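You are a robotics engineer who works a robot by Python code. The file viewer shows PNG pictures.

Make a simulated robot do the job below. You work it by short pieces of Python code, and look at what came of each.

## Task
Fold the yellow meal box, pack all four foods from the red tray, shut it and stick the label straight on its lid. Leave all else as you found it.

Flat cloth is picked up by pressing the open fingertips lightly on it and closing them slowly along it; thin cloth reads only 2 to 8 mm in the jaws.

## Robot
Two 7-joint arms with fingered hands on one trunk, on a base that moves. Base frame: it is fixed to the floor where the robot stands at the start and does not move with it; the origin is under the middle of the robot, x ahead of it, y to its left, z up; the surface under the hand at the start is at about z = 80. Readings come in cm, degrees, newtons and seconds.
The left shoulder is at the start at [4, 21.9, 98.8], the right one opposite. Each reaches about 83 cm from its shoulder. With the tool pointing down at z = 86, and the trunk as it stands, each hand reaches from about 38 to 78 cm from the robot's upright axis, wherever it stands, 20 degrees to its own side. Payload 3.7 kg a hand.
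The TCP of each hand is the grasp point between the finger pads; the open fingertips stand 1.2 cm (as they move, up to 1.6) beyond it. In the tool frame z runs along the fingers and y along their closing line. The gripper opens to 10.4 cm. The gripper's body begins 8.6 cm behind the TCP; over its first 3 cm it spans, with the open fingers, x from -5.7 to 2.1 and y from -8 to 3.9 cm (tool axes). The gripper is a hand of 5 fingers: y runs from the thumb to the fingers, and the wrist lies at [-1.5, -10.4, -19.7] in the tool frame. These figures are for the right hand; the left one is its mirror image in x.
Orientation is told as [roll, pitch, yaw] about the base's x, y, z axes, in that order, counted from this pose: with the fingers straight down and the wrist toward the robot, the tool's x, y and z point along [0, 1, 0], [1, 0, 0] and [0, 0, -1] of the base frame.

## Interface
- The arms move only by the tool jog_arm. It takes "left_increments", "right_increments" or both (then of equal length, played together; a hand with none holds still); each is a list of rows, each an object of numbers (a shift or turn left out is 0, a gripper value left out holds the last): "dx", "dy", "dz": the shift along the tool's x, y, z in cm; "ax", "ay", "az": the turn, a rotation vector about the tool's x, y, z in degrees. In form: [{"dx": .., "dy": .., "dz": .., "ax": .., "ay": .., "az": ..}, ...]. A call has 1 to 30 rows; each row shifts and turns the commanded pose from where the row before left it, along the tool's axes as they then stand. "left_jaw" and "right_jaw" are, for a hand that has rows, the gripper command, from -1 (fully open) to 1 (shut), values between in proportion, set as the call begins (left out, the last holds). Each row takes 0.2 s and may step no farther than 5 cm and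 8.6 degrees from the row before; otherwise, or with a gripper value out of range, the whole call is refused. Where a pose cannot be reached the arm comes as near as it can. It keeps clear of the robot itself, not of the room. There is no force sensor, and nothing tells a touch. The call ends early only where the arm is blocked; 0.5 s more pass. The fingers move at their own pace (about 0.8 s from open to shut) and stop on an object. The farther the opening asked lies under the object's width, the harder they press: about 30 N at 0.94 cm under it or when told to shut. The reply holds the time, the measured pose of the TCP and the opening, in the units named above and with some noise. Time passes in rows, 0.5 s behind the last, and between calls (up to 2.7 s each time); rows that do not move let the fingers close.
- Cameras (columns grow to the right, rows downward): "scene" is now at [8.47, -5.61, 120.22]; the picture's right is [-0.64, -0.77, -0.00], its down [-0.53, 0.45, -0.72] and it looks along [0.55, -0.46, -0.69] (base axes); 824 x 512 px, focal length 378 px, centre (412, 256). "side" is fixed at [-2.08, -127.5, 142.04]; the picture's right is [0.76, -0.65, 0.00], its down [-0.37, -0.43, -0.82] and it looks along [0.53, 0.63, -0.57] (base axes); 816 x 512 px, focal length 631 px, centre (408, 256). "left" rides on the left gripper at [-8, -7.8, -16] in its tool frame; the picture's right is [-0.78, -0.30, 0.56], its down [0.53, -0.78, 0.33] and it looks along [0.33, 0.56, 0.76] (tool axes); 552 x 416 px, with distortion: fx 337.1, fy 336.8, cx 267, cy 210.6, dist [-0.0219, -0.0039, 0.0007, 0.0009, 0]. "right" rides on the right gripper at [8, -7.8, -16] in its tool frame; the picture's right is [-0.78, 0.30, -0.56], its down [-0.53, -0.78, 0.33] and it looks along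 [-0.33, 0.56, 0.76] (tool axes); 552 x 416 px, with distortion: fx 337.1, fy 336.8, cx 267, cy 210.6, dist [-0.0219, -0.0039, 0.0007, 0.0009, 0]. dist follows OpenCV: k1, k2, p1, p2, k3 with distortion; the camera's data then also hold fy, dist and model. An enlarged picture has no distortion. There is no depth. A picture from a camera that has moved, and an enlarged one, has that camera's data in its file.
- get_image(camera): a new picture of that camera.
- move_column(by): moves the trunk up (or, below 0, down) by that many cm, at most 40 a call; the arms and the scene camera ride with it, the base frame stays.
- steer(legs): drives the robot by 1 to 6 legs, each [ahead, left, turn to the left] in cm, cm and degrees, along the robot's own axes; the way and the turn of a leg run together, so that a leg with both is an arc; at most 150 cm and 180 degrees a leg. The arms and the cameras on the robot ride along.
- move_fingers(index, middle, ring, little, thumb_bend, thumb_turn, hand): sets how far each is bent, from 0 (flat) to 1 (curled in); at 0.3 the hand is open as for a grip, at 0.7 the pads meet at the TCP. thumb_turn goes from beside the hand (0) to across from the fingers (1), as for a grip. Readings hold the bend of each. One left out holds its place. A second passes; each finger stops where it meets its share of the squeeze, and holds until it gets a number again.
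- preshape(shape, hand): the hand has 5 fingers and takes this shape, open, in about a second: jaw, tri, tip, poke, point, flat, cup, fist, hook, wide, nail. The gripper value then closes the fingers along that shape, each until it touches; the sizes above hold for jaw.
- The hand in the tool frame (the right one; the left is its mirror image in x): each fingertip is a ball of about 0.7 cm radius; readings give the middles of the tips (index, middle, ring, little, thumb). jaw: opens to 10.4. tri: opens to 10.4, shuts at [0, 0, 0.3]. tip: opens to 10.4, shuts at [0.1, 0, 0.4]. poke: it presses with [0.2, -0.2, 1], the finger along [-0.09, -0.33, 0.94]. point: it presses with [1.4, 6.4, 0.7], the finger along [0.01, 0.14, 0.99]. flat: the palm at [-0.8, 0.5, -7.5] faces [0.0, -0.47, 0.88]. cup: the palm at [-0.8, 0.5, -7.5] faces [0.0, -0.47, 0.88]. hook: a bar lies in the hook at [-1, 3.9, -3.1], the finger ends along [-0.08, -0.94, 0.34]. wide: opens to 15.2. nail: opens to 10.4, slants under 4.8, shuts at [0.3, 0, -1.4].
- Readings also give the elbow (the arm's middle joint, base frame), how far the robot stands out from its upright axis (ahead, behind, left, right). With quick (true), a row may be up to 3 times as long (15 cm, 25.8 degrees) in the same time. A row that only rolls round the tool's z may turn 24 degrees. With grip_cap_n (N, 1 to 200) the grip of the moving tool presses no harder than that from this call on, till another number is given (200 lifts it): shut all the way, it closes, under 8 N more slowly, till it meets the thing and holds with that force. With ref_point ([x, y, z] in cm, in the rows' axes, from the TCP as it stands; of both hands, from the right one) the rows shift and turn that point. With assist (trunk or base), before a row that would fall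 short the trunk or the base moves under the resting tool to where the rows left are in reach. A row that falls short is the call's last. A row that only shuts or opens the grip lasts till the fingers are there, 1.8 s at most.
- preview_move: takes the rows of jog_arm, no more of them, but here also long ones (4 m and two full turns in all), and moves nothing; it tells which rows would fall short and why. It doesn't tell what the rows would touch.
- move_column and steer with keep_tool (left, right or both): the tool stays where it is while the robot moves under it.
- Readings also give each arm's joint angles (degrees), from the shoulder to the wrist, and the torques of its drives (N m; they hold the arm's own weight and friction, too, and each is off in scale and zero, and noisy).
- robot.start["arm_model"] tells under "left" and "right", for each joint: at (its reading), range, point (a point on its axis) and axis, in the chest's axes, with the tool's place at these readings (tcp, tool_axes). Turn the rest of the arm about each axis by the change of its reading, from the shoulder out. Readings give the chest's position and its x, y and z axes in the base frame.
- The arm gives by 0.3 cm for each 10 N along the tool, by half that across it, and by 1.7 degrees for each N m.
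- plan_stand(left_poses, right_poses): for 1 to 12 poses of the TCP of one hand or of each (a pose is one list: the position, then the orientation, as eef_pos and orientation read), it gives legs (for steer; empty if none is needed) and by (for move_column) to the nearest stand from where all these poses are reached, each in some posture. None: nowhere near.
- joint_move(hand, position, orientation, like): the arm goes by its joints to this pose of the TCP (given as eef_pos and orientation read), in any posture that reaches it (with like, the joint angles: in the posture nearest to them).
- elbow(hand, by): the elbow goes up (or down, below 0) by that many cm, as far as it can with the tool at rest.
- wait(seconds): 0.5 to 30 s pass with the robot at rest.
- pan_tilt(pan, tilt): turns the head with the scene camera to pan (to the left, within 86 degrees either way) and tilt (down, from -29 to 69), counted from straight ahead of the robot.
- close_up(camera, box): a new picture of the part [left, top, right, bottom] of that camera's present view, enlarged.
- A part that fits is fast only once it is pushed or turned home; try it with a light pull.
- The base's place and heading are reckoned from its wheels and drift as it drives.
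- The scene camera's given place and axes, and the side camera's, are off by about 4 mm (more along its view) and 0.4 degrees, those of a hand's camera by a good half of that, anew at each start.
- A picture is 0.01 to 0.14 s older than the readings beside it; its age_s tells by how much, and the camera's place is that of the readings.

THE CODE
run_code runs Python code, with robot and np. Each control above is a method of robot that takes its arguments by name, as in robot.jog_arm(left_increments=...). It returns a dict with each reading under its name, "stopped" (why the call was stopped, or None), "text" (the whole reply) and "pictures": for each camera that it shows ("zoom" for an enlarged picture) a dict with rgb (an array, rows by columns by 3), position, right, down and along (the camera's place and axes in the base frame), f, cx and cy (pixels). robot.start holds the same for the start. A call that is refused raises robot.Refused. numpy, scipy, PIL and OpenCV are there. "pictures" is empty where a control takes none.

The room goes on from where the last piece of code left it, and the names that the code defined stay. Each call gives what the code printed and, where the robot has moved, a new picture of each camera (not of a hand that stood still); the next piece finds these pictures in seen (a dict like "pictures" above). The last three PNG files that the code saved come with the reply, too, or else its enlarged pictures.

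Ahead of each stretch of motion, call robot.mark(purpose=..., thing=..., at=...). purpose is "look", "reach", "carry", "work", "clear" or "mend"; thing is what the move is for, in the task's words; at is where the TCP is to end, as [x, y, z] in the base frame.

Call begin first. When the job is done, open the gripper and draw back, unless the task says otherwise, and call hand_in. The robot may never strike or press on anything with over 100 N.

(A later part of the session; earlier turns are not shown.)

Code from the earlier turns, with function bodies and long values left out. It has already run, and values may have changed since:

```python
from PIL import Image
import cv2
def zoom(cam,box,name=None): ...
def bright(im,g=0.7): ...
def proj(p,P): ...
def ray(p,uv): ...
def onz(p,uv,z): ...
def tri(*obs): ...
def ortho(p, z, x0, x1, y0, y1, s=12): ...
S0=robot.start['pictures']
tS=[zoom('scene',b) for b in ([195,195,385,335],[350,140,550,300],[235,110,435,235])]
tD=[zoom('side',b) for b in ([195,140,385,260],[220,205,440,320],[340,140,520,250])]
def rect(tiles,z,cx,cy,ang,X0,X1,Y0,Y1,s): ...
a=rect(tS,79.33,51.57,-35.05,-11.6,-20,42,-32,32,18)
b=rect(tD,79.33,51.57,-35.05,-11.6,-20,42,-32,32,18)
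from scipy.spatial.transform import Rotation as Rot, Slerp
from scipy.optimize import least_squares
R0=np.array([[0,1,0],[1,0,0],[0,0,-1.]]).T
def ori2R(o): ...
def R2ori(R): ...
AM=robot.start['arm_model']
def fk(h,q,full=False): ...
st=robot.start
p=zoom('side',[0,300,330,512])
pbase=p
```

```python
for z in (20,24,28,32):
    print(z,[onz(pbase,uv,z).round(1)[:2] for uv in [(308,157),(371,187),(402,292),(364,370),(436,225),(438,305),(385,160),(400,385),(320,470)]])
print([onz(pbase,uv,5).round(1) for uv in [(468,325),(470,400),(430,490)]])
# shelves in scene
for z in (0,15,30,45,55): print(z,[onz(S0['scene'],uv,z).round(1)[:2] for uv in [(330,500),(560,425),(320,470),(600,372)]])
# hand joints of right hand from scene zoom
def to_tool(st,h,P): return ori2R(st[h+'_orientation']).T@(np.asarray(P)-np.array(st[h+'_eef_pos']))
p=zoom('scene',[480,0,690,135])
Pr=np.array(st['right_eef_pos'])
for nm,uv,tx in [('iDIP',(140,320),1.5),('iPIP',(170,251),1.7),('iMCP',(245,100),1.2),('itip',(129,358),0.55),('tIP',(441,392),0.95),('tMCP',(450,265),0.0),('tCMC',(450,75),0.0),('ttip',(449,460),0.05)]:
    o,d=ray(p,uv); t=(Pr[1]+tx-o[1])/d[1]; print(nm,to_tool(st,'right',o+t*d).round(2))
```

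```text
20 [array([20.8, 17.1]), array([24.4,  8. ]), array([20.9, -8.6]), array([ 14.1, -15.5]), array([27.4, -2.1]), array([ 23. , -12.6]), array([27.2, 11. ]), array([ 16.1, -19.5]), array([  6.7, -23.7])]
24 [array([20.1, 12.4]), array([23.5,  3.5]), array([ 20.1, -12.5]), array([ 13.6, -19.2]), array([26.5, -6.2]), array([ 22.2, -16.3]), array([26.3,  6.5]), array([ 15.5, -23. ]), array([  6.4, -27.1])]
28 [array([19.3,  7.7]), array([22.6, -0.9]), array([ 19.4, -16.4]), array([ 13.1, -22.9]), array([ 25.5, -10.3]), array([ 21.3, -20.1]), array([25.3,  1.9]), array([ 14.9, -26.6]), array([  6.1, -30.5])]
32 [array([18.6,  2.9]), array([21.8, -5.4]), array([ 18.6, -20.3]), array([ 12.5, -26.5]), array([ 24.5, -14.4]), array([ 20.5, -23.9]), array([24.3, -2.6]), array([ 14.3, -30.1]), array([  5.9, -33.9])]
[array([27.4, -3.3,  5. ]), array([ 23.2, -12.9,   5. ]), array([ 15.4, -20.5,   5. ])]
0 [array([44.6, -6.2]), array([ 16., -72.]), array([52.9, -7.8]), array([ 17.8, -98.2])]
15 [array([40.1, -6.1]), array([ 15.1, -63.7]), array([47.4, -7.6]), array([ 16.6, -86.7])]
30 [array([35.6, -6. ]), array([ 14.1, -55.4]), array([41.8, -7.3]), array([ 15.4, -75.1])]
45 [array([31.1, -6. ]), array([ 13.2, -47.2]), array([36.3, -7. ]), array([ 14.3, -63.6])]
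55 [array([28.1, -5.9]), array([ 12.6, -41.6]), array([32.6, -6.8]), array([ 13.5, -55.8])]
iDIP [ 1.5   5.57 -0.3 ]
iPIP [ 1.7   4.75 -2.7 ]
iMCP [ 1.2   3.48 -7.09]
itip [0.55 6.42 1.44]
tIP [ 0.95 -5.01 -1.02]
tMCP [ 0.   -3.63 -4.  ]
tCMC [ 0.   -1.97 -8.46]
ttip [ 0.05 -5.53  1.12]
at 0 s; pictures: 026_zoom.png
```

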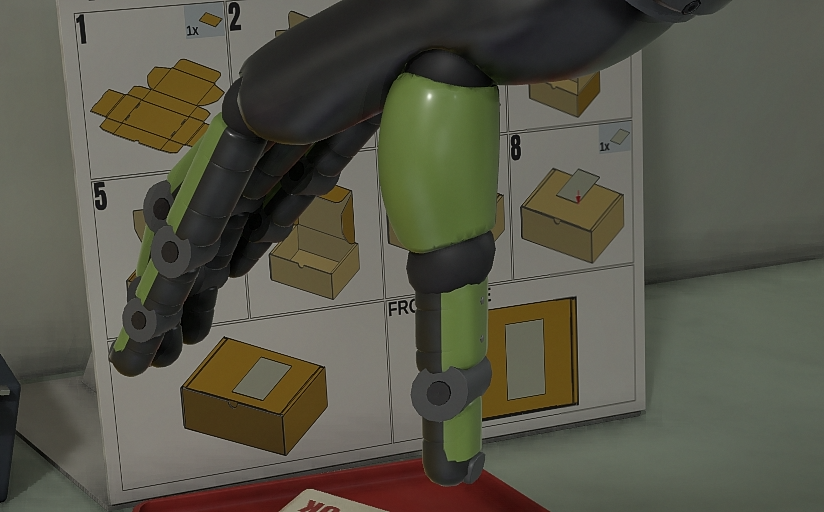

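```python
cal_start={'scene':tS,'side':tD,'st':robot.start,
 'right':[zoom('right',b) for b in ([0,0,200,150],[140,0,340,150],[0,130,200,280],[120,170,330,330],[185,340,285,415],[250,160,350,235])],
 'left':[zoom('left',b) for b in ([360,0,552,145],[360,130,552,275],[380,245,552,375],[260,340,360,415],[200,160,300,235])]}
def Rx(a): return Rot.from_euler('x',a,degrees=True).as_matrix()
def Ry(a): return Rot.from_euler('y',a,degrees=True).as_matrix()
def Rz(a): return Rot.from_euler('z',a,degrees=True).as_matrix()
def HR(yaw,pitch,roll=0,spin=0):
    # pitch>0: fingers tilt away from the wrist; roll about the heading; spin about tool z
    return Rz(yaw)@Rx(roll)@Ry(-pitch)@R0@Rz(spin)
def ik(h,P,R,q0=None,n=6,seed=0):
    m=AM[h]; lo,hi=np.array(m['range']).T; rng=np.random.default_rng(seed); best=None
    mid=(lo+hi)/2; half=(hi-lo)/2
    def f(q,qr):
        p,r=fk(h,q); e=np.r_[p-P,Rot.from_matrix(R.T@r).as_rotvec()*20]
        return np.r_[e,0.05*((q-mid)/half)**3]
    starts=[np.array(q0,float)] if q0 is not None else [np.array([30,30,0,80,0,-20,0.])]+[rng.uniform(lo*0.6,hi*0.6) for _ in range(n-1)]
    for s in starts:
        r=least_squares(f,np.clip(s,lo+.5,hi-.5),bounds=(lo,hi),args=(s,),max_nfev=60)
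        if best is None or r.cost<best.cost: best=r
        if best.cost<1e-3: break
    return best.x,np.linalg.norm(best.fun[:6])
TH=np.array([0,-5.9,0.2])
keys={'fscoop':('right',(-17,-6,0.8),HR(25,45)),'fend':('right',(-6,-6,6),HR(25,45)),'ear':('right',(-9.5,-17,4),HR(70,45)),
'bscoop':('right',(13,-21,0.8),HR(60,45)),'bscoop2':('right',(13,-21,0.8),HR(75,45)),'sscoop':('right',(0,-30,0.8),HR(90,45)),'stop':('right',(0,-13,15),HR(90,45)),'pinch':('right',(0,-18,5),HR(90,0)),
'hold':('left',(0,15,1),HR(-90,0)),'lidtop':('right',(4,-5,28),HR(30,60))}
for D,zs in ((53,99),(53,107),(53,115)):
    print(D,zs)
    for k,(h,P,R) in keys.items():
        T=np.array(P)+[D,0,79.5-zs]-R@TH
        q,e=ik(h,T,R,n=3); pts=fk(h,q,True)[2]
        print('  ',k,round(e,2),q.round(0),'elbow',(pts[3]+[0,0,zs]).round(0))
```

```text
53 99
   fscoop 2.66 [  85.   44. -112.  144.  161.   76.  -79.] elbow [ 28. -43.  96.]
   fend 0.0 [ 36.  25. -35. 131.  11. -66.  33.] elbow [ 23. -34.  77.]
   ear 0.0 [ 31.  55. -22. 112. 120. -47. -49.] elbow [ 15. -47.  84.]
   bscoop 0.0 [ 59.  25. -20.  48. 105. -66. -71.] elbow [ 30. -34.  86.]
   bscoop2 0.44 [ 83.  19. -98.   8.   2.  85.  82.] elbow [ 34. -30.  95.]
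   sscoop 0.0 [ 59.  41. -32.  49. 132. -99. -82.] elbow [ 26. -42.  88.]
   stop 0.0 [ 67.  30. -29.  72. 122. -80. -53.] elbow [ 30. -37.  90.]
   pinch 0.0 [ 84.  35. -68.  75. 109. -82. -50.] elbow [ 31. -38.  97.]
   hold 0.0 [ 80.  31. -70.  76. 105. -77. -49.] elbow [32. 37. 95.]
   lidtop 0.0 [ 72.  25. -36. 106.  31. -54.  32.] elbow [ 32. -34.  92.]
53 107
   fscoop 0.0 [ -4.  26. -35. 141. -15. -46.  32.] elbow [  4. -35.  78.]
   fend 0.0 [ 23.  26. -36. 127.   2. -51.  33.] elbow [ 17. -35.  81.]
   ear 0.0 [ 22.  54. -25. 108. 125. -44. -65.] elbow [ 13. -47.  90.]
   bscoop 0.0 [ 56.  21. -18.  38. 108. -67. -84.] elbow [ 30. -33.  92.]
   bscoop2 1.46 [ 75.  19. -99.   8.   5.  82.  75.] elbow [ 34. -30.  99.]
   sscoop 0.0 [  54.   36.  -28.   39.  125. -102.  -93.] elbow [ 26. -40.  93.]
   stop 0.0 [ 58.  31. -32.  73. 124. -77. -62.] elbow [ 28. -37.  94.]
   pinch 0.0 [ 69.  33. -59.  76.  98. -81. -54.] elbow [ 30. -38.  98.]
   hold 0.0 [ 70.  30. -67.  74.  99. -73. -53.] elbow [31. 37. 98.]
   lidtop 0.0 [ 59.  26. -35. 111.  23. -47.  33.] elbow [ 30. -34.  94.]
53 115
   fscoop 0.0 [-12.  25. -34. 128. -27. -28.  39.] elbow [ -1. -34.  86.]
   fend 0.0 [ 14.  26. -37. 119.  -8. -37.  37.] elbow [ 12. -35.  87.]
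   ear 0.0 [ 16.  47. -26. 100. 126. -47. -79.] elbow [ 12. -44.  94.]
   bscoop 0.31 [ 67.  18. -94.   8.   8.  69.  68.] elbow [ 32. -29. 103.]
   bscoop2 3.11 [ 68.  18. -98.   8.   6.  77.  67.] elbow [ 32. -29. 104.]
   sscoop 0.28 [ 64.  28. -89.   8.  -9. 107.  62.] elbow [ 30. -35. 103.]
   stop 0.0 [ 49.  28. -28.  70. 120. -79. -71.] elbow [ 27. -36.  98.]
   pinch 0.0 [ 60.  31. -57.  72.  92. -77. -60.] elbow [ 29. -37. 102.]
   hold 0.0 [ 57.  26. -58.  68.  89. -73. -60.] elbow [ 29.  34. 100.]
   lidtop 0.0 [ 47.  27. -37. 112.  14. -38.  35.] elbow [ 26. -35.  97.]
at 0 s; pictures: 035_zoom.png, 036_zoom.png, 037_zoom.png
```

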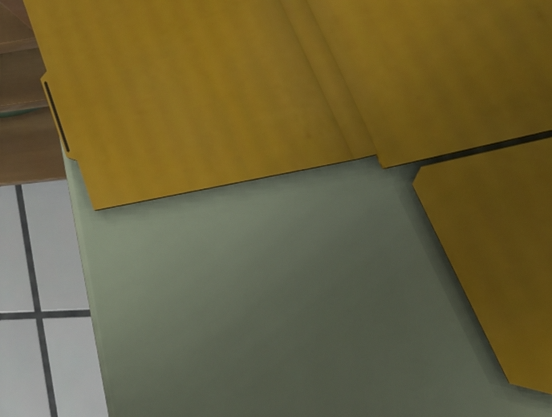

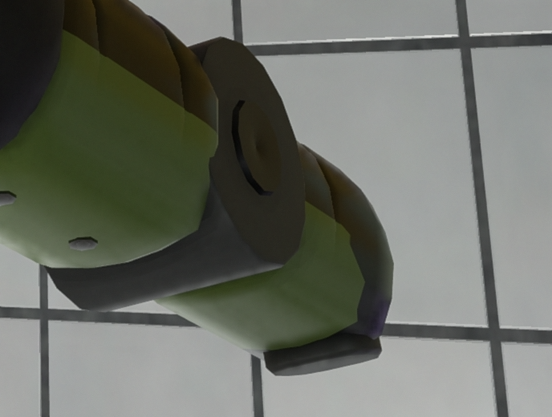

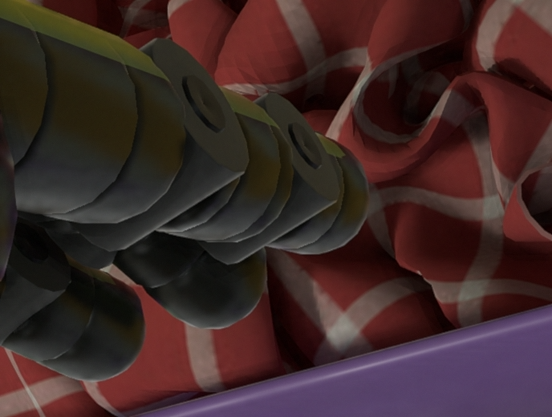

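```python
phi=np.radians(-11.6); d=np.array([-0.84+0.14,-24.3-0.19])
V=np.array([[np.sin(phi)/phi,-(1-np.cos(phi))/phi],[(1-np.cos(phi))/phi,np.sin(phi)/phi]])
al=np.linalg.solve(V,d); print(al)
robot.mark(purpose='reach',thing='yellow meal box',at=[47.5,-38,111])
r=robot.move_column(by=9); print(r['stopped'])
r=robot.steer(legs=[[float(al[0]),float(al[1]),-11.6]]); print(r['stopped'])
r=robot.pan_tilt(pan=0,tilt=46); print(r['text']); ST=r
```

```text
[  1.78149325 -24.47715079]
None
None
clock: 5.6
left_eef_pos: [47.11, -38.41, 111.09]
left_orientation: [0.1, 0.2, -11.8]
left_gripper_width: 10.34
left_shape: jaw
left_bend: [0.3, 0.3, 0.3, 0.3, 0.3, 0.97]
left_fingertips: [[-0.6, 5.8, 0.24], [1.07, 5.92, 0.43], [2.72, 5.96, -0.06], [4.29, 5.74, -1.93], [0.02, -5.88, 0.2]]
left_joint angles: [99.0, 2.8, -55.5, 83.4, 55.0, -115.1, 63.9]
left_joint torques: [13.96, 0.55, 5.07, 0.64, -0.63, 0.37, 0.15]
left_elbow: [38.19, -10.69, 113.74]
right_eef_pos: [21.42, -79.67, 111.1]
right_orientation: [0.1, 0.1, -11.9]
right_gripper_width: 10.35
right_shape: jaw
right_bend: [0.3, 0.3, 0.3, 0.3, 0.3, 0.97]
right_fingertips: [[0.53, 5.85, 0.27], [-1.13, 5.93, 0.31], [-2.86, 5.89, 0.0], [-4.34, 5.74, -1.89], [0.05, -5.92, 0.17]]
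right_joint angles: [8.4, 86.1, 45.8, 103.2, 90.6, -107.5, 10.9]
right_joint torques: [6.95, 13.82, 3.65, 0.06, -0.37, 0.83, 0.0]
right_elbow: [-6.32, -78.93, 107.21]
trunk travel left (down, up): [-31.4, 15.7]
robot x, y, heading: [-0.78, -24.55, -12.0]
stands out: [57.2, 39.2, 28.5, 59.6]
chest position: [-0.63, -25.13, 107.59]
chest axes: [[0.9785, -0.2063, -0.001], [0.2063, 0.9785, 0.0024], [0.0005, -0.0026, 1.0]]
head pan, tilt: [-0.1, 45.9]
at 6 s; pictures: scene, right, left, side
```

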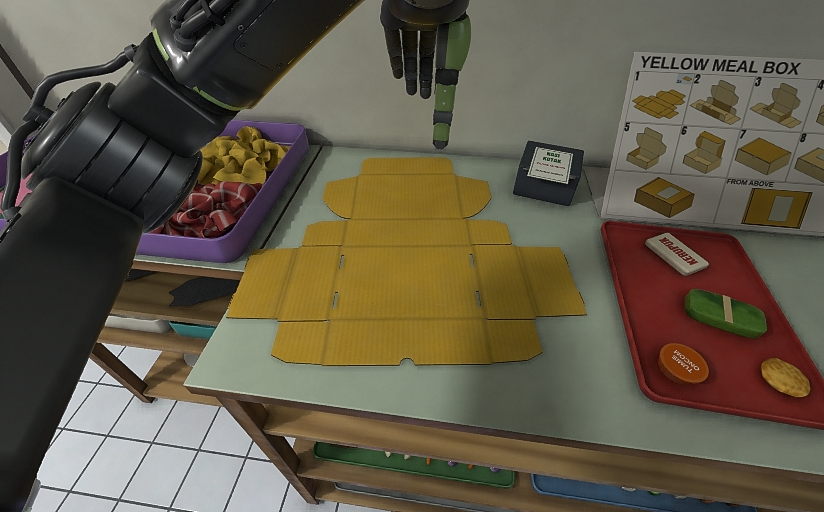

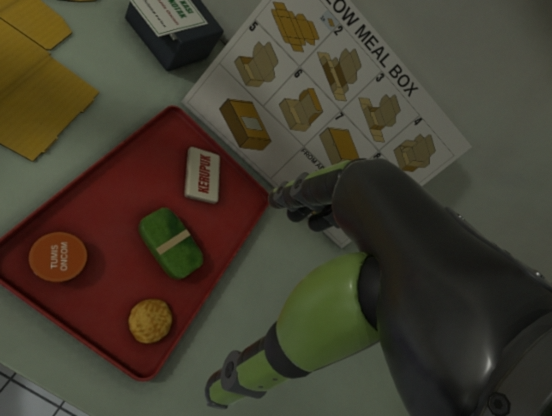

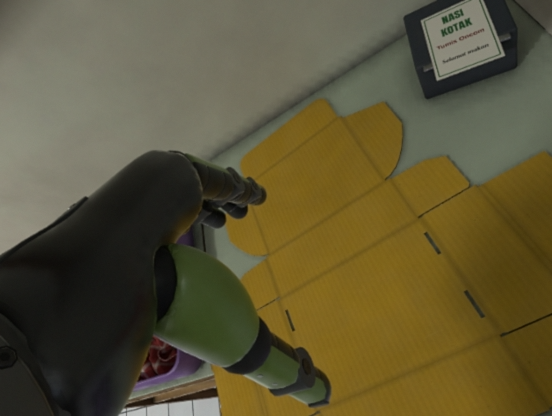

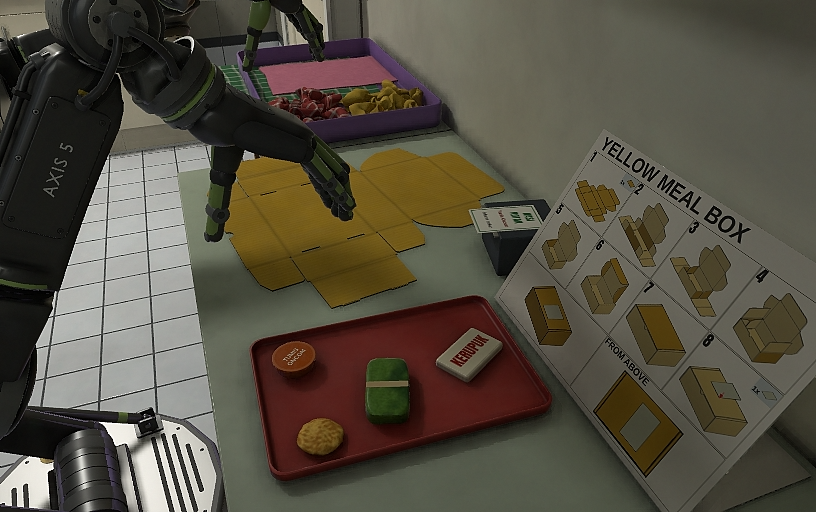

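```python
cal2={'scene':[zoom('scene',b) for b in ([215,235,425,375],[390,235,600,375],[295,140,525,260])],
'left':[zoom('left',b) for b in ([225,85,425,235],[370,135,552,275],[330,270,552,416],[200,250,340,416])],
'right':[zoom('right',[0,0,220,170])]}
from scipy.ndimage import map_coordinates
SP0=dict(fw=-16.05,fwY=12.1,earY=19.85,sideX=8.35,inY=28.5,inX0=7.9,inX1=7.7,tuckX=39.25,tuckY=10.78,dustY=18.15,e0=15.85,e1=15.55,slY0=11.48,slY1=11.93,d0=31.3,d1=28.9)
def edges(s):
    E=[]
    for g in (1,-1):
        E+=[((s['fw'],g*2),(s['fw'],g*11.3),(-1,0))]
        for f in (1,-1):
            E+=[((f*9.5,g*s['earY']),(f*13.8,g*s['earY']),(0,g))]
            E+=[((f*s['inX0'],g*21.3),(f*s['inX1'],g*28.0),(f,0))]
            E+=[((f*s['e0'],g*13.6),(f*s['e1'],g*17.0),(f,0))]
        E+=[((-2.2,g*s['inY']),(2.2,g*s['inY']),(0,g))]
        E+=[((32.7,g*s['tuckY']),(36.5,g*s['tuckY']),(0,g))]
        E+=[((23.5,g*s['dustY']),(28.3,g*s['dustY']),(0,g))]
        E+=[((s['d0'],g*11.8),(s['d1'],g*17.6),(0.94,0.33*g))]
    E+=[((s['tuckX'],-8),(s['tuckX'],8),(1,0))]
    return E
def blankpts(s,pose):
    P=[];N=[];T=[]
    R=Rz(pose[3])
    for a,b,n in edges(s):
        for t in np.linspace(0,1,7):
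            q=np.array(a)*(1-t)+np.array(b)*t; d=np.array(b)-np.array(a)
            P.append([*q,0]);N.append([*n,0]);T.append([*(d/np.linalg.norm(d)),0])
    return np.array(P)@R.T+pose[:3],np.array(N)@R.T,np.array(T)@R.T
def corr(p,c):
    # c: translation (camera axes, cm), rotation vec (deg, camera axes)
    A=np.stack([p['right'],p['down'],p['along']],1); U,_,Vt=np.linalg.svd(A); A=U@Vt
    q=dict(p); q['position']=np.array(p['position'])+A@c[:3]; A=A@Rot.from_rotvec(np.radians(c[3:6])).as_matrix()
    q['right'],q['down'],q['along']=A.T; return q
def findedges(p,P,N,rng=1.2):
    im=p['rgb'].astype(float); yel=im[...,0]-im[...,2]; H,W=yel.shape; out=[]
    ts=np.linspace(-rng,rng,121)
    for i in range(len(P)):
        uv=proj(p,P[i]+ts[:,None]*N[i])
        if uv.min()<2 or uv[:,0].max()>W-3 or uv[:,1].max()>H-3: continue
        v=map_coordinates(yel,[uv[:,1]-0.5,uv[:,0]-0.5],order=1); g=map_coordinates(im[...,1],[uv[:,1]-0.5,uv[:,0]-0.5],order=1)
        v0=v[:8].mean()
        if v0<45 or v[:8].std()>6 or v0<0.7*g[:8].mean(): continue
        k=np.argmax(v<0.52*v0)
        if k<9: continue
        if g[k:k+40].max()<40: continue
        f=(v[k-1]-0.52*v0)/(v[k-1]-v[k]); out.append((i,uv[k-1]*(1-f)+uv[k]*f))
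    return out
views=[(c,0,p) for c in ('scene','side','left','right') for p in cal_start[c]]+[(c,1,p) for c in cal2 for p in cal2[c]]
cams=['scene','side','left','right']; keysS=list(SP0)
def unpack(x):
    C={c:x[6*i:6*i+6] for i,c in enumerate(cams)}; p0=x[24:28]; p1=p0+np.array([x[28],x[29],x[31],x[30]])
    s={k:SP0[k]+x[32+i] for i,k in enumerate(keysS)}; return C,(p0,p1),s
x=np.zeros(32+len(keysS)); x[24:28]=[51.57,-35.05,79.5,-11.6]
sig=np.r_[[.3,.3,.45,.3,.3,.3],[.3,.3,.45,.3,.3,.3],[.17,.17,.25,.17,.17,.17]*2,[50,50,50,50],[.5,.5,.5,.03],[.4]*len(keysS)]
x0=x.copy()
def resid(x,obs,extra=None):
    C,ps,s=unpack(x); B=[blankpts(s,q) for q in ps]; r=[]
    for (c,k,p),o in zip(views,obs):
        if not o: continue
        q=corr(p,C[c]); idx=[a for a,_ in o]; uv=np.array([b for _,b in o]); P,N,T=B[k]
        d=q['along']+((uv[:,:1]-q['cx'])/q['f'])*q['right']+((uv[:,1:]-q['cy'])/q['f'])*q['down']
        X=q['position']+d*((ps[k][2]-q['position'][2])/d[:,2:]); n=np.cross(T[idx],[0,0,1])
        r.append(((X-P[idx])*n).sum(1)/0.15)
    if extra: r.append(extra(C))
    return np.r_[np.concatenate(r),(x-x0)/sig]
for it,rg in enumerate((1.6,1.0,0.6)):
    C,ps,s=unpack(x); obs=[findedges(corr(p,C[c]),*blankpts(s,ps[k])[:2],rg) for c,k,p in views]
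    res=least_squares(resid,x,args=(obs,),loss='soft_l1'); x=res.x
    print([len(o) for o in obs],np.median(np.abs(res.fun))*0.15)
C,ps,s=unpack(x); print({k:v.round(2) for k,v in C.items()},ps,{k:round(v,2) for k,v in s.items()})
print(np.sqrt(np.diag(np.linalg.inv(res.jac.T@res.jac)))[:32].round(2))
```

```text
[46, 58, 69, 58, 56, 57, 26, 15, 14, 0, 0, 2, 30, 5, 36, 0, 13, 44, 44, 64, 42, 21, 2, 14, 27] 0.011739785323844966
[50, 59, 70, 59, 56, 60, 26, 16, 16, 0, 0, 3, 29, 5, 40, 0, 12, 46, 45, 78, 39, 21, 1, 14, 31] 0.007575708850676725
[51, 60, 71, 63, 57, 59, 27, 17, 17, 0, 0, 4, 29, 5, 40, 0, 13, 45, 45, 78, 39, 21, 2, 14, 31] 0.007305999467573846
{'scene': array([ 0.24, -0.03, -0.35,  0.33,  0.12,  0.05]), 'side': array([-0.29,  0.24,  0.09,  0.13, -0.3 , -0.08]), 'left': array([ 0.02, -0.07,  0.27,  0.35,  0.07, -0.07]), 'right': array([ 0.04, -0.39, -0.  ,  0.05,  0.02, -0.07])} (array([ 50.68824569, -35.15281748,  79.98580815, -11.42449977]), array([ 50.68397452, -35.42848058,  79.97988258, -11.58542204])) {'fw': np.float64(-15.98), 'fwY': np.float64(12.1), 'earY': np.float64(19.77), 'sideX': np.float64(8.35), 'inY': np.float64(28.49), 'inX0': np.float64(7.88), 'inX1': np.float64(7.62), 'tuckX': np.float64(39.21), 'tuckY': np.float64(10.77), 'dustY': np.float64(18.13), 'e0': np.float64(15.69), 'e1': np.float64(15.45), 'slY0': np.float64(11.48), 'slY1': np.float64(11.93), 'd0': np.float64(31.15), 'd1': np.float64(29.08)}
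[0.1  0.13 0.13 0.05 0.09 0.08 0.28 0.21 0.27 0.05 0.1  0.07 0.13 0.12
 0.15 0.12 0.11 0.09 0.12 0.16 0.16 0.12 0.09 0.09 0.13 0.12 0.2  0.11
 0.06 0.06 0.05 0.03]
at 6 s; pictures: 047_zoom.png, 048_zoom.png, 049_zoom.png
```

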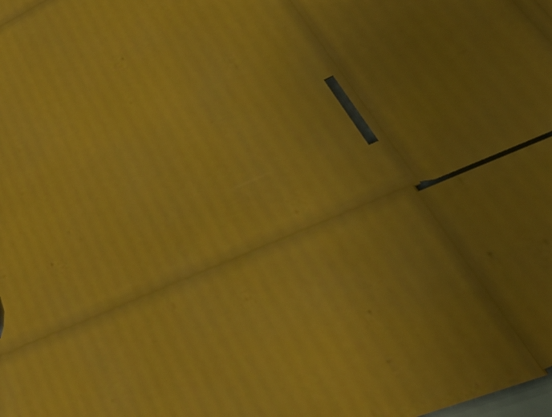

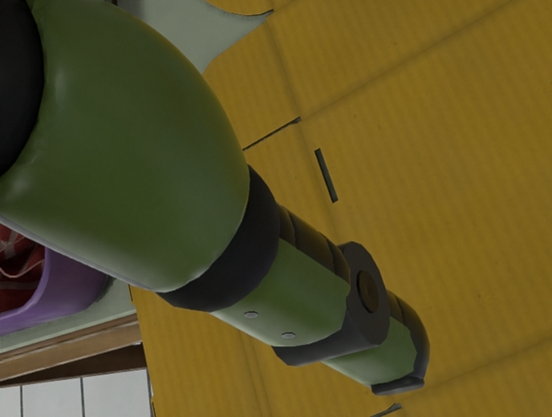

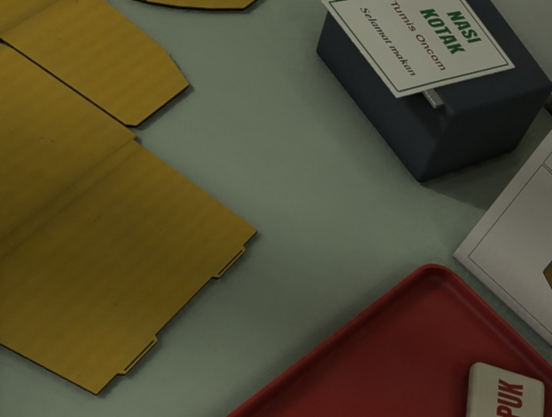

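```python
CAL={k:v.copy() for k,v in C.items()}
def tipsW(st,h): return np.array(st[h+'_fingertips'])@ori2R(st[h+'_orientation']).T+np.array(st[h+'_eef_pos'])
def drawtips(p,st,hs=('left','right'),im=None,r=0.7):
    im=bright(p['rgb'],0.55).copy() if im is None else im
    for h in hs:
        for T in tipsW(st,h):
            z=(T-p['position'])@p['along']
            if z<1: continue
            v=(T-p['position']);v/=np.linalg.norm(v);a=np.cross(v,[0,0,1.]);a/=np.linalg.norm(a);b=np.cross(v,a)
            t=np.linspace(0,2*np.pi,40)[:,None]; uv=proj(p,T+r*(np.cos(t)*a+np.sin(t)*b))-0.5
            if np.abs(uv).max()<5000: cv2.polylines(im,[np.round(uv*8).astype(np.int32)],True,(255,0,0),1,cv2.LINE_AA,3)
    return im
ims=[drawtips(corr(cal_start[h][i],CAL[h]),robot.start,(h,)) for h,i in (('right',4),('right',5),('left',3),('left',4))]
Image.fromarray(np.vstack([np.hstack(ims[:2]),np.hstack(ims[2:])])).save('z1.png')
ptS=zoom('scene',[360,65,500,155]); Image.fromarray(drawtips(corr(ptS,CAL['scene']),ST)).save('z2.png')
ptD=zoom('side',[195,150,365,255]); Image.fromarray(drawtips(corr(ptD,CAL['side']),ST)).save('z3.png')
```

```text
at 6 s; pictures: z1.png, z2.png, z3.png
```

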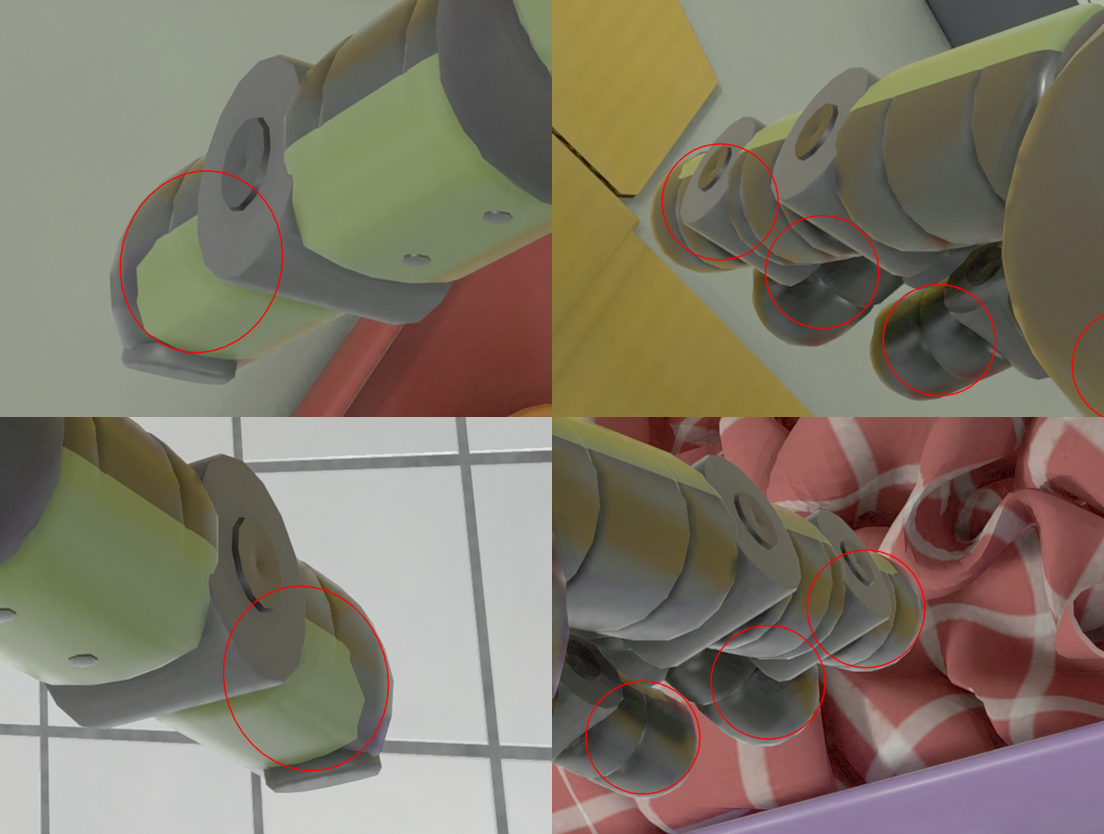

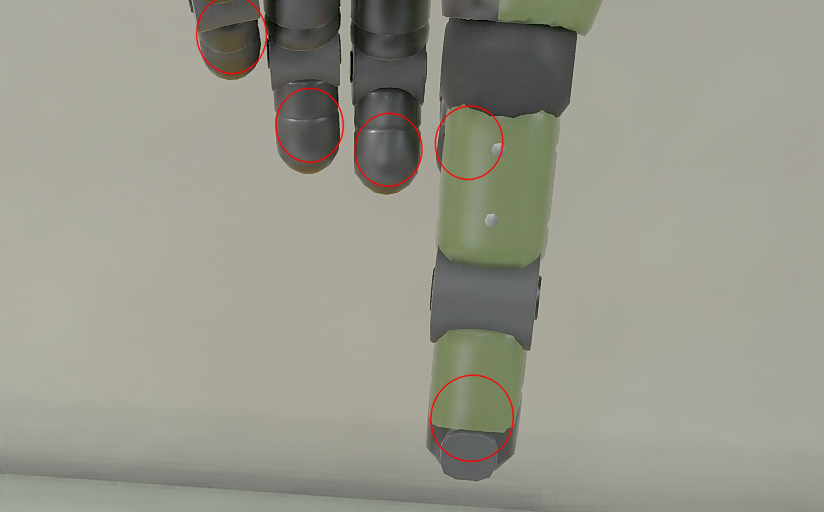

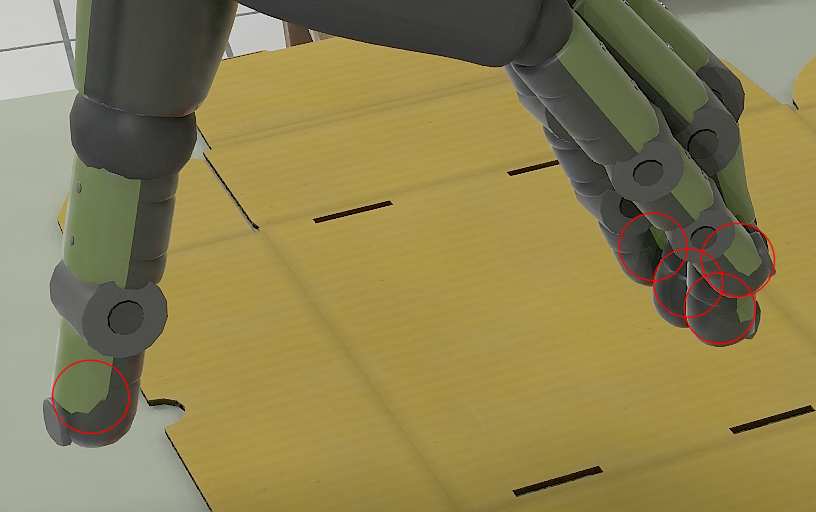

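```python
anch=[]
def addanch(c,p,st,h,offs):
    T=tipsW(st,h)
    for i,o in offs.items(): anch.append((c,p,T[i],proj(corr(p,CAL[c]),T[i])+o))
addanch('right',cal_start['right'][5],robot.start,'right',{0:(-11,12),1:(-14,18),2:(-9,4)})
addanch('left',cal_start['left'][4],robot.start,'left',{0:(-3,3),1:(-2,6),2:(-1,2)})
addanch('scene',ptS,ST,'left',{1:(-1,7),2:(-2,11),3:(-2,6)})
def extra(C):
    r=[]
    for c,p,T,uv in anch:
        q=corr(p,C[c]); z=(T-q['position'])@q['along']; r+=list((proj(q,T)-uv)*z/q['f']/0.09)
    return np.array(r)
sig[32:]=1.0
res=least_squares(resid,x,args=(obs,extra),loss='soft_l1'); x=res.x
C,ps,s=unpack(x); print({k:v.round(2) for k,v in C.items()},ps,{k:round(float(v),2) for k,v in s.items()})
print(np.sqrt(np.diag(np.linalg.inv(res.jac.T@res.jac)))[24:32].round(2), extra(C).round(1))
CAL={k:v.copy() for k,v in C.items()}; DR=(ps[0].copy(),ps[1].copy())
a=rect([corr(p,CAL['scene']) for p in cal2['scene']],ps[1][2],ps[1][0],ps[1][1],ps[1][3],-20,42,-32,32,20)
Image.fromarray(a).save('z1.png')
```

```text
{'scene': array([ 0.27, -0.16, -0.41,  0.33,  0.11,  0.05]), 'side': array([-0.27,  0.14,  0.07,  0.13, -0.31, -0.08]), 'left': array([ 0.06, -0.12,  0.18,  0.38, -0.02, -0.08]), 'right': array([ 0.15, -0.51, -0.12, -0.02,  0.  , -0.08])} (array([ 50.69183807, -35.17992883,  80.12747633, -11.41764946]), array([ 50.70264927, -35.45494178,  80.12517784, -11.5847965 ])) {'fw': -15.97, 'fwY': 12.1, 'earY': 19.76, 'sideX': 8.35, 'inY': 28.47, 'inX0': 7.88, 'inX1': 7.62, 'tuckX': 39.19, 'tuckY': 10.77, 'dustY': 18.12, 'e0': 15.68, 'e1': 15.44, 'slY0': 11.48, 'slY1': 11.93, 'd0': 31.13, 'd1': 29.07}
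[0.09 0.06 0.11 0.07 0.04 0.05 0.05 0.02] [ 0.3 -0.6  0.6 -1.5 -0.1  0.4  0.4  0.3  0.3 -0.2  0.3  0.3 -0.  -0.
  0.2 -0.9  0.2  0.3]
at 6 s; pictures: z1.png
```

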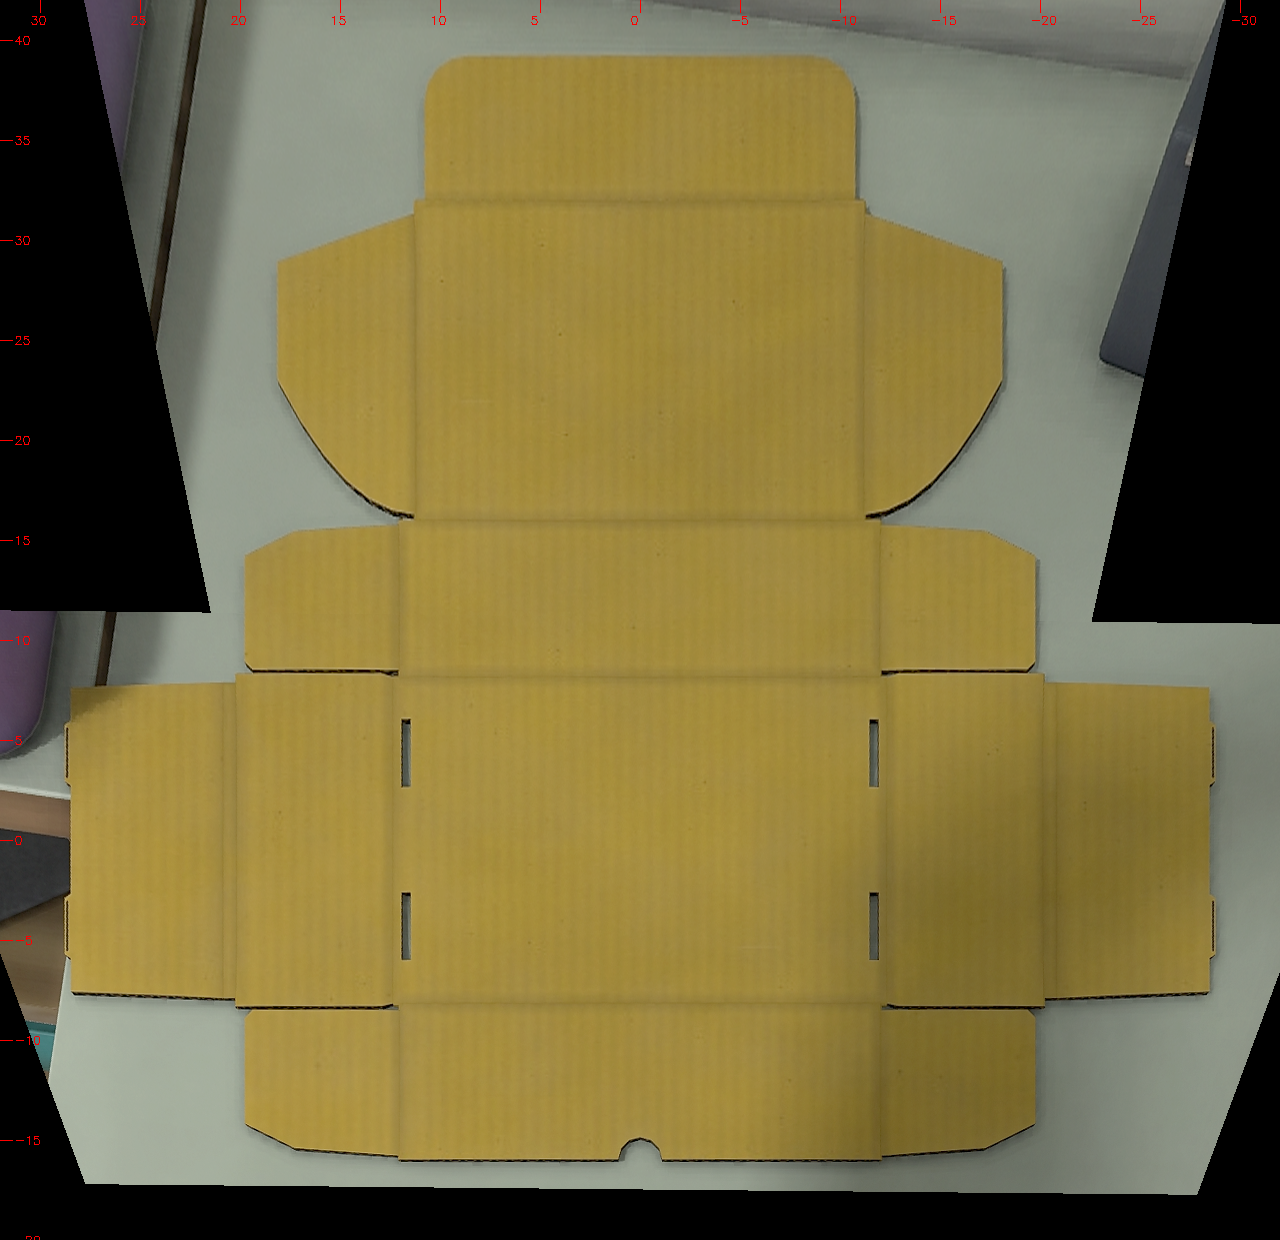

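```python
WO=np.array([50.70,-35.455,79.85]); WR=Rz(-11.585)
def w2b(P): return np.asarray(P,float)@WR.T+WO
def b2w(P): return (np.asarray(P,float)-WO)@WR
def meas(h,st=None):
    st=st or ST; return b2w(st[h+'_eef_pos']),WR.T@ori2R(st[h+'_orientation'])
def tips(h,st=None): return b2w(tipsW(st or ST,h))
CMD={h:meas(h) for h in ('left','right')}
def cam(p,c):
    q=corr(p,CAL[c])
    if c=='side':
        R=Rz(-DR[0][3]); o=DR[0][:3]+[0,0,0]; q['position']=R@(q['position']-o)+[0,0,DR[1][2]-WO[2]]
    else:
        R=WR.T; q['position']=b2w(q['position'])
    for k in ('right','down','along'): q[k]=R@q[k]
    return q
def Z(c,box): return cam(zoom(c,box),c)
def G(c): return cam(robot.get_image(camera=c)['pictures'][c],c)
def path(h,wps,ref=(0,0,0),v=3.0,w=7.5,n=None,ease=True,smooth=0,start=None):
    # wps: list of (ref position in W, R); returns list of TCP poses
    ref=np.array(ref,float); P0,R0_=start or CMD[h]
    Ps=[P0+R0_@ref]+[np.array(p,float) for p,_ in wps]; Rs=[R0_]+[r for _,r in wps]
    L=[max(np.linalg.norm(Ps[i+1]-Ps[i])/v,np.linalg.norm((Ps[i+1]-Rs[i+1]@ref)-(Ps[i]-Rs[i]@ref))/v,np.degrees(Rot.from_matrix(Rs[i].T@Rs[i+1]).magnitude())/w,1e-4) for i in range(len(wps))]
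    S=np.r_[0,np.cumsum(L)]; tot=S[-1]
    if n is None: n=int(np.ceil(tot+(1.0 if ease and tot>2 else 0)))
    wt=np.ones(n)
    if ease and n>2: wt[0]=wt[-1]=0.5
    ss=np.clip(np.cumsum(wt)/wt.sum()*tot,0,tot); sl=Slerp(S,Rot.from_matrix(np.array(Rs))); Ps=np.array(Ps)
    P=np.stack([np.interp(ss,S,Ps[:,k]) for k in range(3)],1); R=sl(ss).as_matrix()
    for _ in range(smooth):
        Q=np.vstack([Ps[0],P]); P[:-1]=0.25*Q[:-2]+0.5*Q[1:-1]+0.25*Q[2:]
    return [(p-r@ref,r) for p,r in zip(P,R)]
def rows(h,poses):
    P,R=CMD[h]; out=[]
    for p,r in poses:
        d=R.T@(p-P); a=np.degrees(Rot.from_matrix(R.T@r).as_rotvec())
        out.append({k:round(float(v),4) for k,v in zip(('dx','dy','dz','ax','ay','az'),np.r_[d,a])}); P,R=p,r
    return out
def pad(D):
    n=max(len(v) for v in D.values()); return {h:list(v)+[v[-1]]*(n-len(v)) for h,v in D.items()}
def preview(**D):
    D=pad(D); n=len(next(iter(D.values())))
    r=robot.preview_move(**{h+'_increments':rows(h,v)[:30] for h,v in D.items()}); print(n,r['text'][:900])
def report(hs=('left','right')):
    for h in hs:
        P,R=meas(h); e=P-CMD[h][0]; a=np.degrees(Rot.from_matrix(R@CMD[h][1].T).as_rotvec())
        print(h,'tcp',P.round(2),'err',e.round(2),a.round(1),'w',ST[h+'_gripper_width'],'q',ST[h+'_joint angles'],'elb',b2w(ST[h+'_elbow']).round(0))
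        print('    tips',tips(h).round(2).tolist(),'tq',ST[h+'_joint torques'])
def go(left=None,right=None,quiet=False,**kw):
    global ST
    D=pad({h:v for h,v in (('left',left),('right',right)) if v}); n=len(next(iter(D.values())))
    for i in range(0,n,30):
        r=robot.jog_arm(**{h+'_increments':rows(h,v[i:i+30]) for h,v in D.items()},**kw); ST=r
        for h,v in D.items(): CMD[h]=v[i:i+30][-1]
        if r['stopped']:
            print('STOPPED',r['stopped']); print(r['text'][:600]); report(D); raise RuntimeError('stopped')
    if not quiet: report(D)
    return r
def mark(purpose,thing,P): robot.mark(purpose=purpose,thing=thing,at=[round(float(v),1) for v in w2b(P)])
def shape(s,h):
    global ST; ST=robot.preshape(shape=s,hand=h); print(h,ST[h+'_bend'],ST[h+'_fingertips'])
def fingers(h,**k):
    global ST; ST=robot.move_fingers(hand=h,**k); print(h,ST[h+'_bend'],ST[h+'_fingertips'])
def save(im,n): Image.fromarray(im).save(n)
def jawv(wd): return float(np.clip(1-2*wd/10.4,-1,1))
print(CMD['left'][0],CMD['right'][0])
pl=path('left',[((-1.5,12,2.6),HR(-90,0))],n=15)
pr=path('right',[((-20,-25,12),HR(12,10)),((-17,-6,3.5),HR(20,15))],n=15,smooth=3,v=4)
preview(left=pl,right=pr)
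```

```text
[-2.92343659 -3.61574937 31.24      ] [-19.80418274 -49.19429816  31.25      ]
15 right hand would fall short: row 7, 8, 9, 10, 11, 12, 13, 14, 15 (row 7: joint 4 at its end (1 is at the shoulder); short by 2.5 cm and 1.0 degrees; the last pose is in reach with the trunk moved by 5.0 cm; with assist the robot looks for a place from which the rows are in reach)
left fingertips at the last pose, as now bent (base frame): [[49.9, -28.9, 82.2], [51.6, -29.3, 82.1], [53.2, -29.8, 82.5], [54.8, -29.8, 84.4], [52.9, -17.6, 82.3]]
right fingertips at the last pose, as now bent (base frame): [[38.2, -36.3, 84.7], [38.6, -38.0, 84.6], [38.8, -39.7, 85.0], [38.3, -41.3, 86.8], [27.1, -38.6, 81.7]]
at 6 s; pictures: scene, side
```

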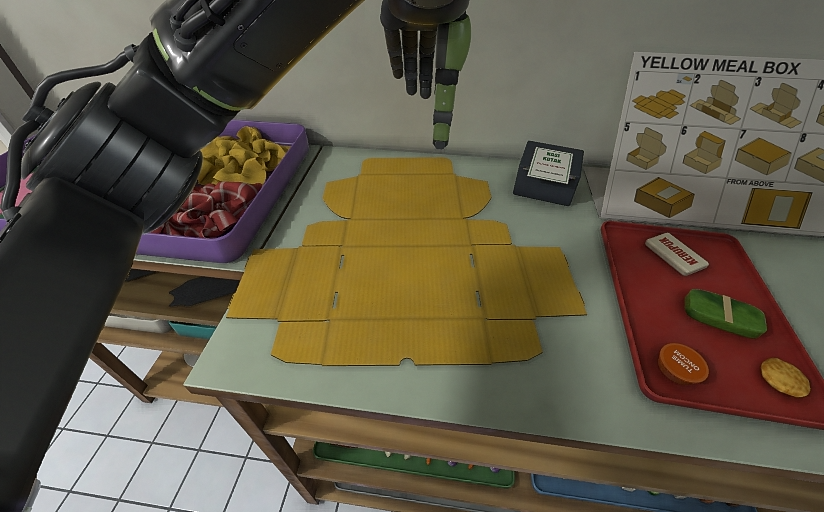

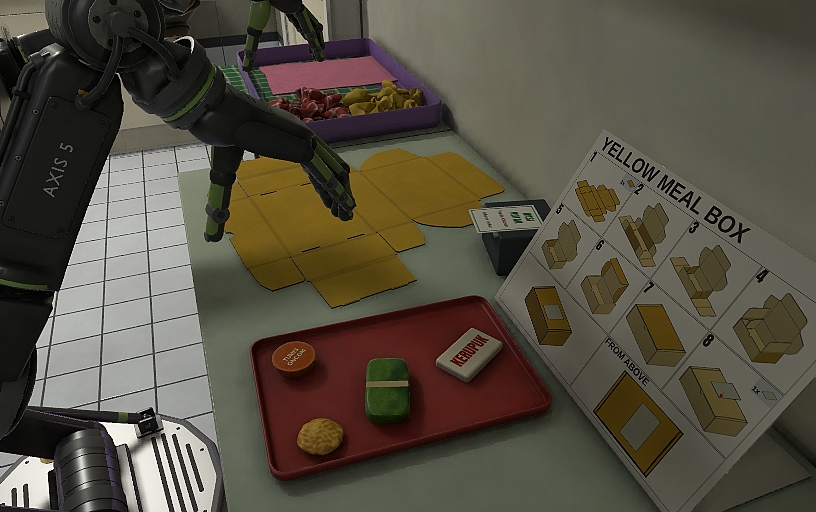

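```python
pl=path('left',[((-1.5,12,2.6),HR(-90,0))],n=15)
pr=path('right',[((-10,-24,14),HR(20,8)),((-16.5,-6,3.5),HR(30,15))],n=15,smooth=3,v=4)
preview(left=pl,right=pr)
```

```text
15 right hand would fall short: row 13, 14, 15 (row 13: joint 4 at its end (1 is at the shoulder); short by 3.4 cm and 2.0 degrees; the last pose is in reach with the trunk moved by 5.0 cm; with assist the robot looks for a place from which the rows are in reach)
left fingertips at the last pose, as now bent (base frame): [[49.9, -28.9, 82.2], [51.6, -29.3, 82.1], [53.2, -29.8, 82.5], [54.8, -29.8, 84.4], [52.9, -17.6, 82.3]]
right fingertips at the last pose, as now bent (base frame): [[38.4, -35.5, 84.7], [39.1, -37.1, 84.6], [39.5, -38.7, 85.0], [39.3, -40.4, 86.8], [27.9, -39.7, 81.7]]
at 6 s; pictures: scene, side
```

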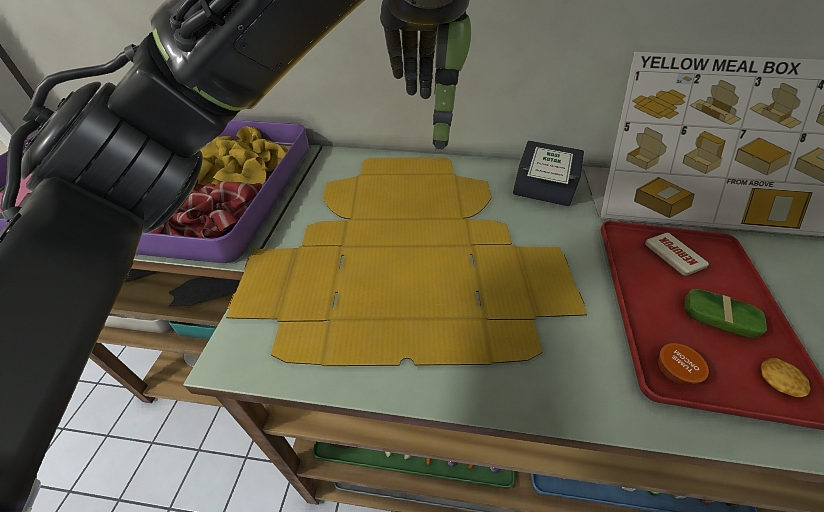

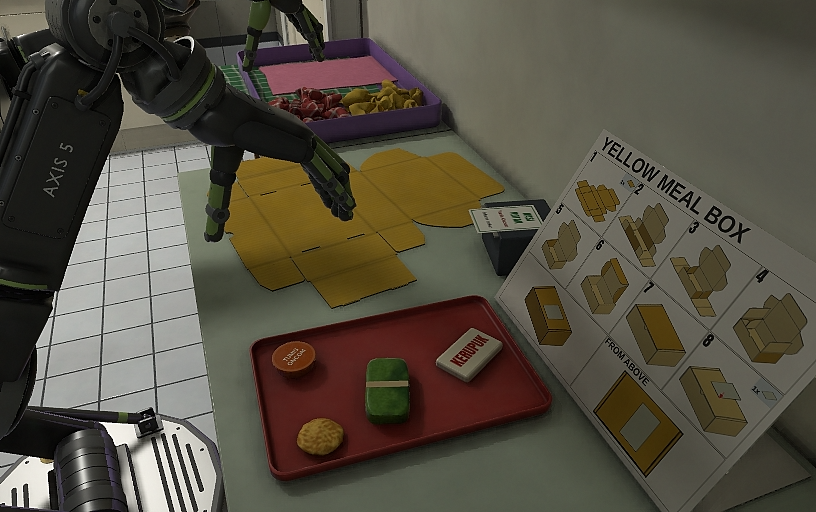

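```python
for q4 in (2,8,60,120,135,140,144):
    q=np.array(AM['right']['at']);q[3]=q4;pts=fk('right',q,True)[2];print(q4,np.linalg.norm(pts[5]-pts[1]).round(1),end='; ')
print()
def chest(st=None):
    st=st or ST; return b2w(st['chest position']),WR.T@np.array(st['chest axes']).T
def swd(h,P,R,dz=0,dx=0):
    c,A=chest(); sh=c+A@np.array(AM[h]['point'][1])+[dx,0,dz]; wr=np.array(P)+R@np.array([-1.5 if h=='right' else 1.5,-10.4,-19.7]); return np.linalg.norm(wr-sh)
print(chest()[0])
TN=np.array([0,-2.4,-1.2])
for nm,P,R in [('f',(-17,-6,.8),HR(20,15)),('f',(-17,-6,.8),HR(30,15)),('f',(-17,-3,.8),HR(30,15)),('f',(-17,-6,.8),HR(30,0)),('f',(-17,-6,.8),HR(45,15)),('b',(13,-21,.8),HR(60,15)),('b',(13,-21,.8),HR(80,15)),('b',(13,-10,.8),HR(80,15)),('s',(0,-30,.8),HR(90,15))]:
    print(nm,P,[swd('right',np.array(P)-R@TN,R,dz).round(1) for dz in (0,5,8)])
```

```text
2 61.1; 8 61.1; 60 54.8; 120 34.0; 135 27.1; 140 24.7; 144 22.8; 
[-52.35777955  -0.19350801  27.74      ]
f (-17, -6, 0.8) [np.float64(25.3), np.float64(27.9), np.float64(29.7)]
f (-17, -6, 0.8) [np.float64(25.6), np.float64(28.1), np.float64(30.0)]
f (-17, -3, 0.8) [np.float64(26.7), np.float64(29.2), np.float64(30.9)]
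f (-17, -6, 0.8) [np.float64(28.8), np.float64(30.6), np.float64(32.1)]
f (-17, -6, 0.8) [np.float64(26.9), np.float64(29.4), np.float64(31.1)]
b (13, -21, 0.8) [np.float64(58.7), np.float64(59.8), np.float64(60.7)]
b (13, -21, 0.8) [np.float64(63.0), np.float64(64.0), np.float64(64.9)]
b (13, -10, 0.8) [np.float64(61.9), np.float64(63.0), np.float64(63.8)]
s (0, -30, 0.8) [np.float64(55.3), np.float64(56.5), np.float64(57.4)]
at 6 s; pictures: none, as the robot has not moved
```

```python
mark('reach','yellow meal box: front wall',(-15,-4,2))
shape('nail','right')
pl=path('left',[((-1.5,12,2.2),HR(-90,0))],n=15)
pr=path('right',[((-10,-24,14),HR(15,5)),((-15,-4.5,2.2),HR(22,6))],n=15,smooth=3,v=4)
preview(left=pl,right=pr)
```

```text
right [0.31, 0.92, 0.92, 0.93, 0.3, 0.97] [[0.01, 5.79, 0.22], [-0.89, -0.33, -4.52], [-2.45, -0.86, -4.97], [-3.75, -0.91, -5.58], [0.05, -5.92, 0.17]]
15 every row is in reach
left fingertips at the last pose, as now bent (base frame): [[49.9, -28.9, 81.8], [51.6, -29.3, 81.7], [53.2, -29.8, 82.1], [54.8, -29.8, 84.0], [52.9, -17.6, 81.9]]
right fingertips at the last pose, as now bent (base frame): [[40.7, -35.7, 82.6], [34.3, -37.8, 86.8], [34.2, -39.4, 87.4], [34.2, -40.5, 88.1], [29.1, -37.8, 81.3]]
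at 7 s; pictures: scene, right, side
```

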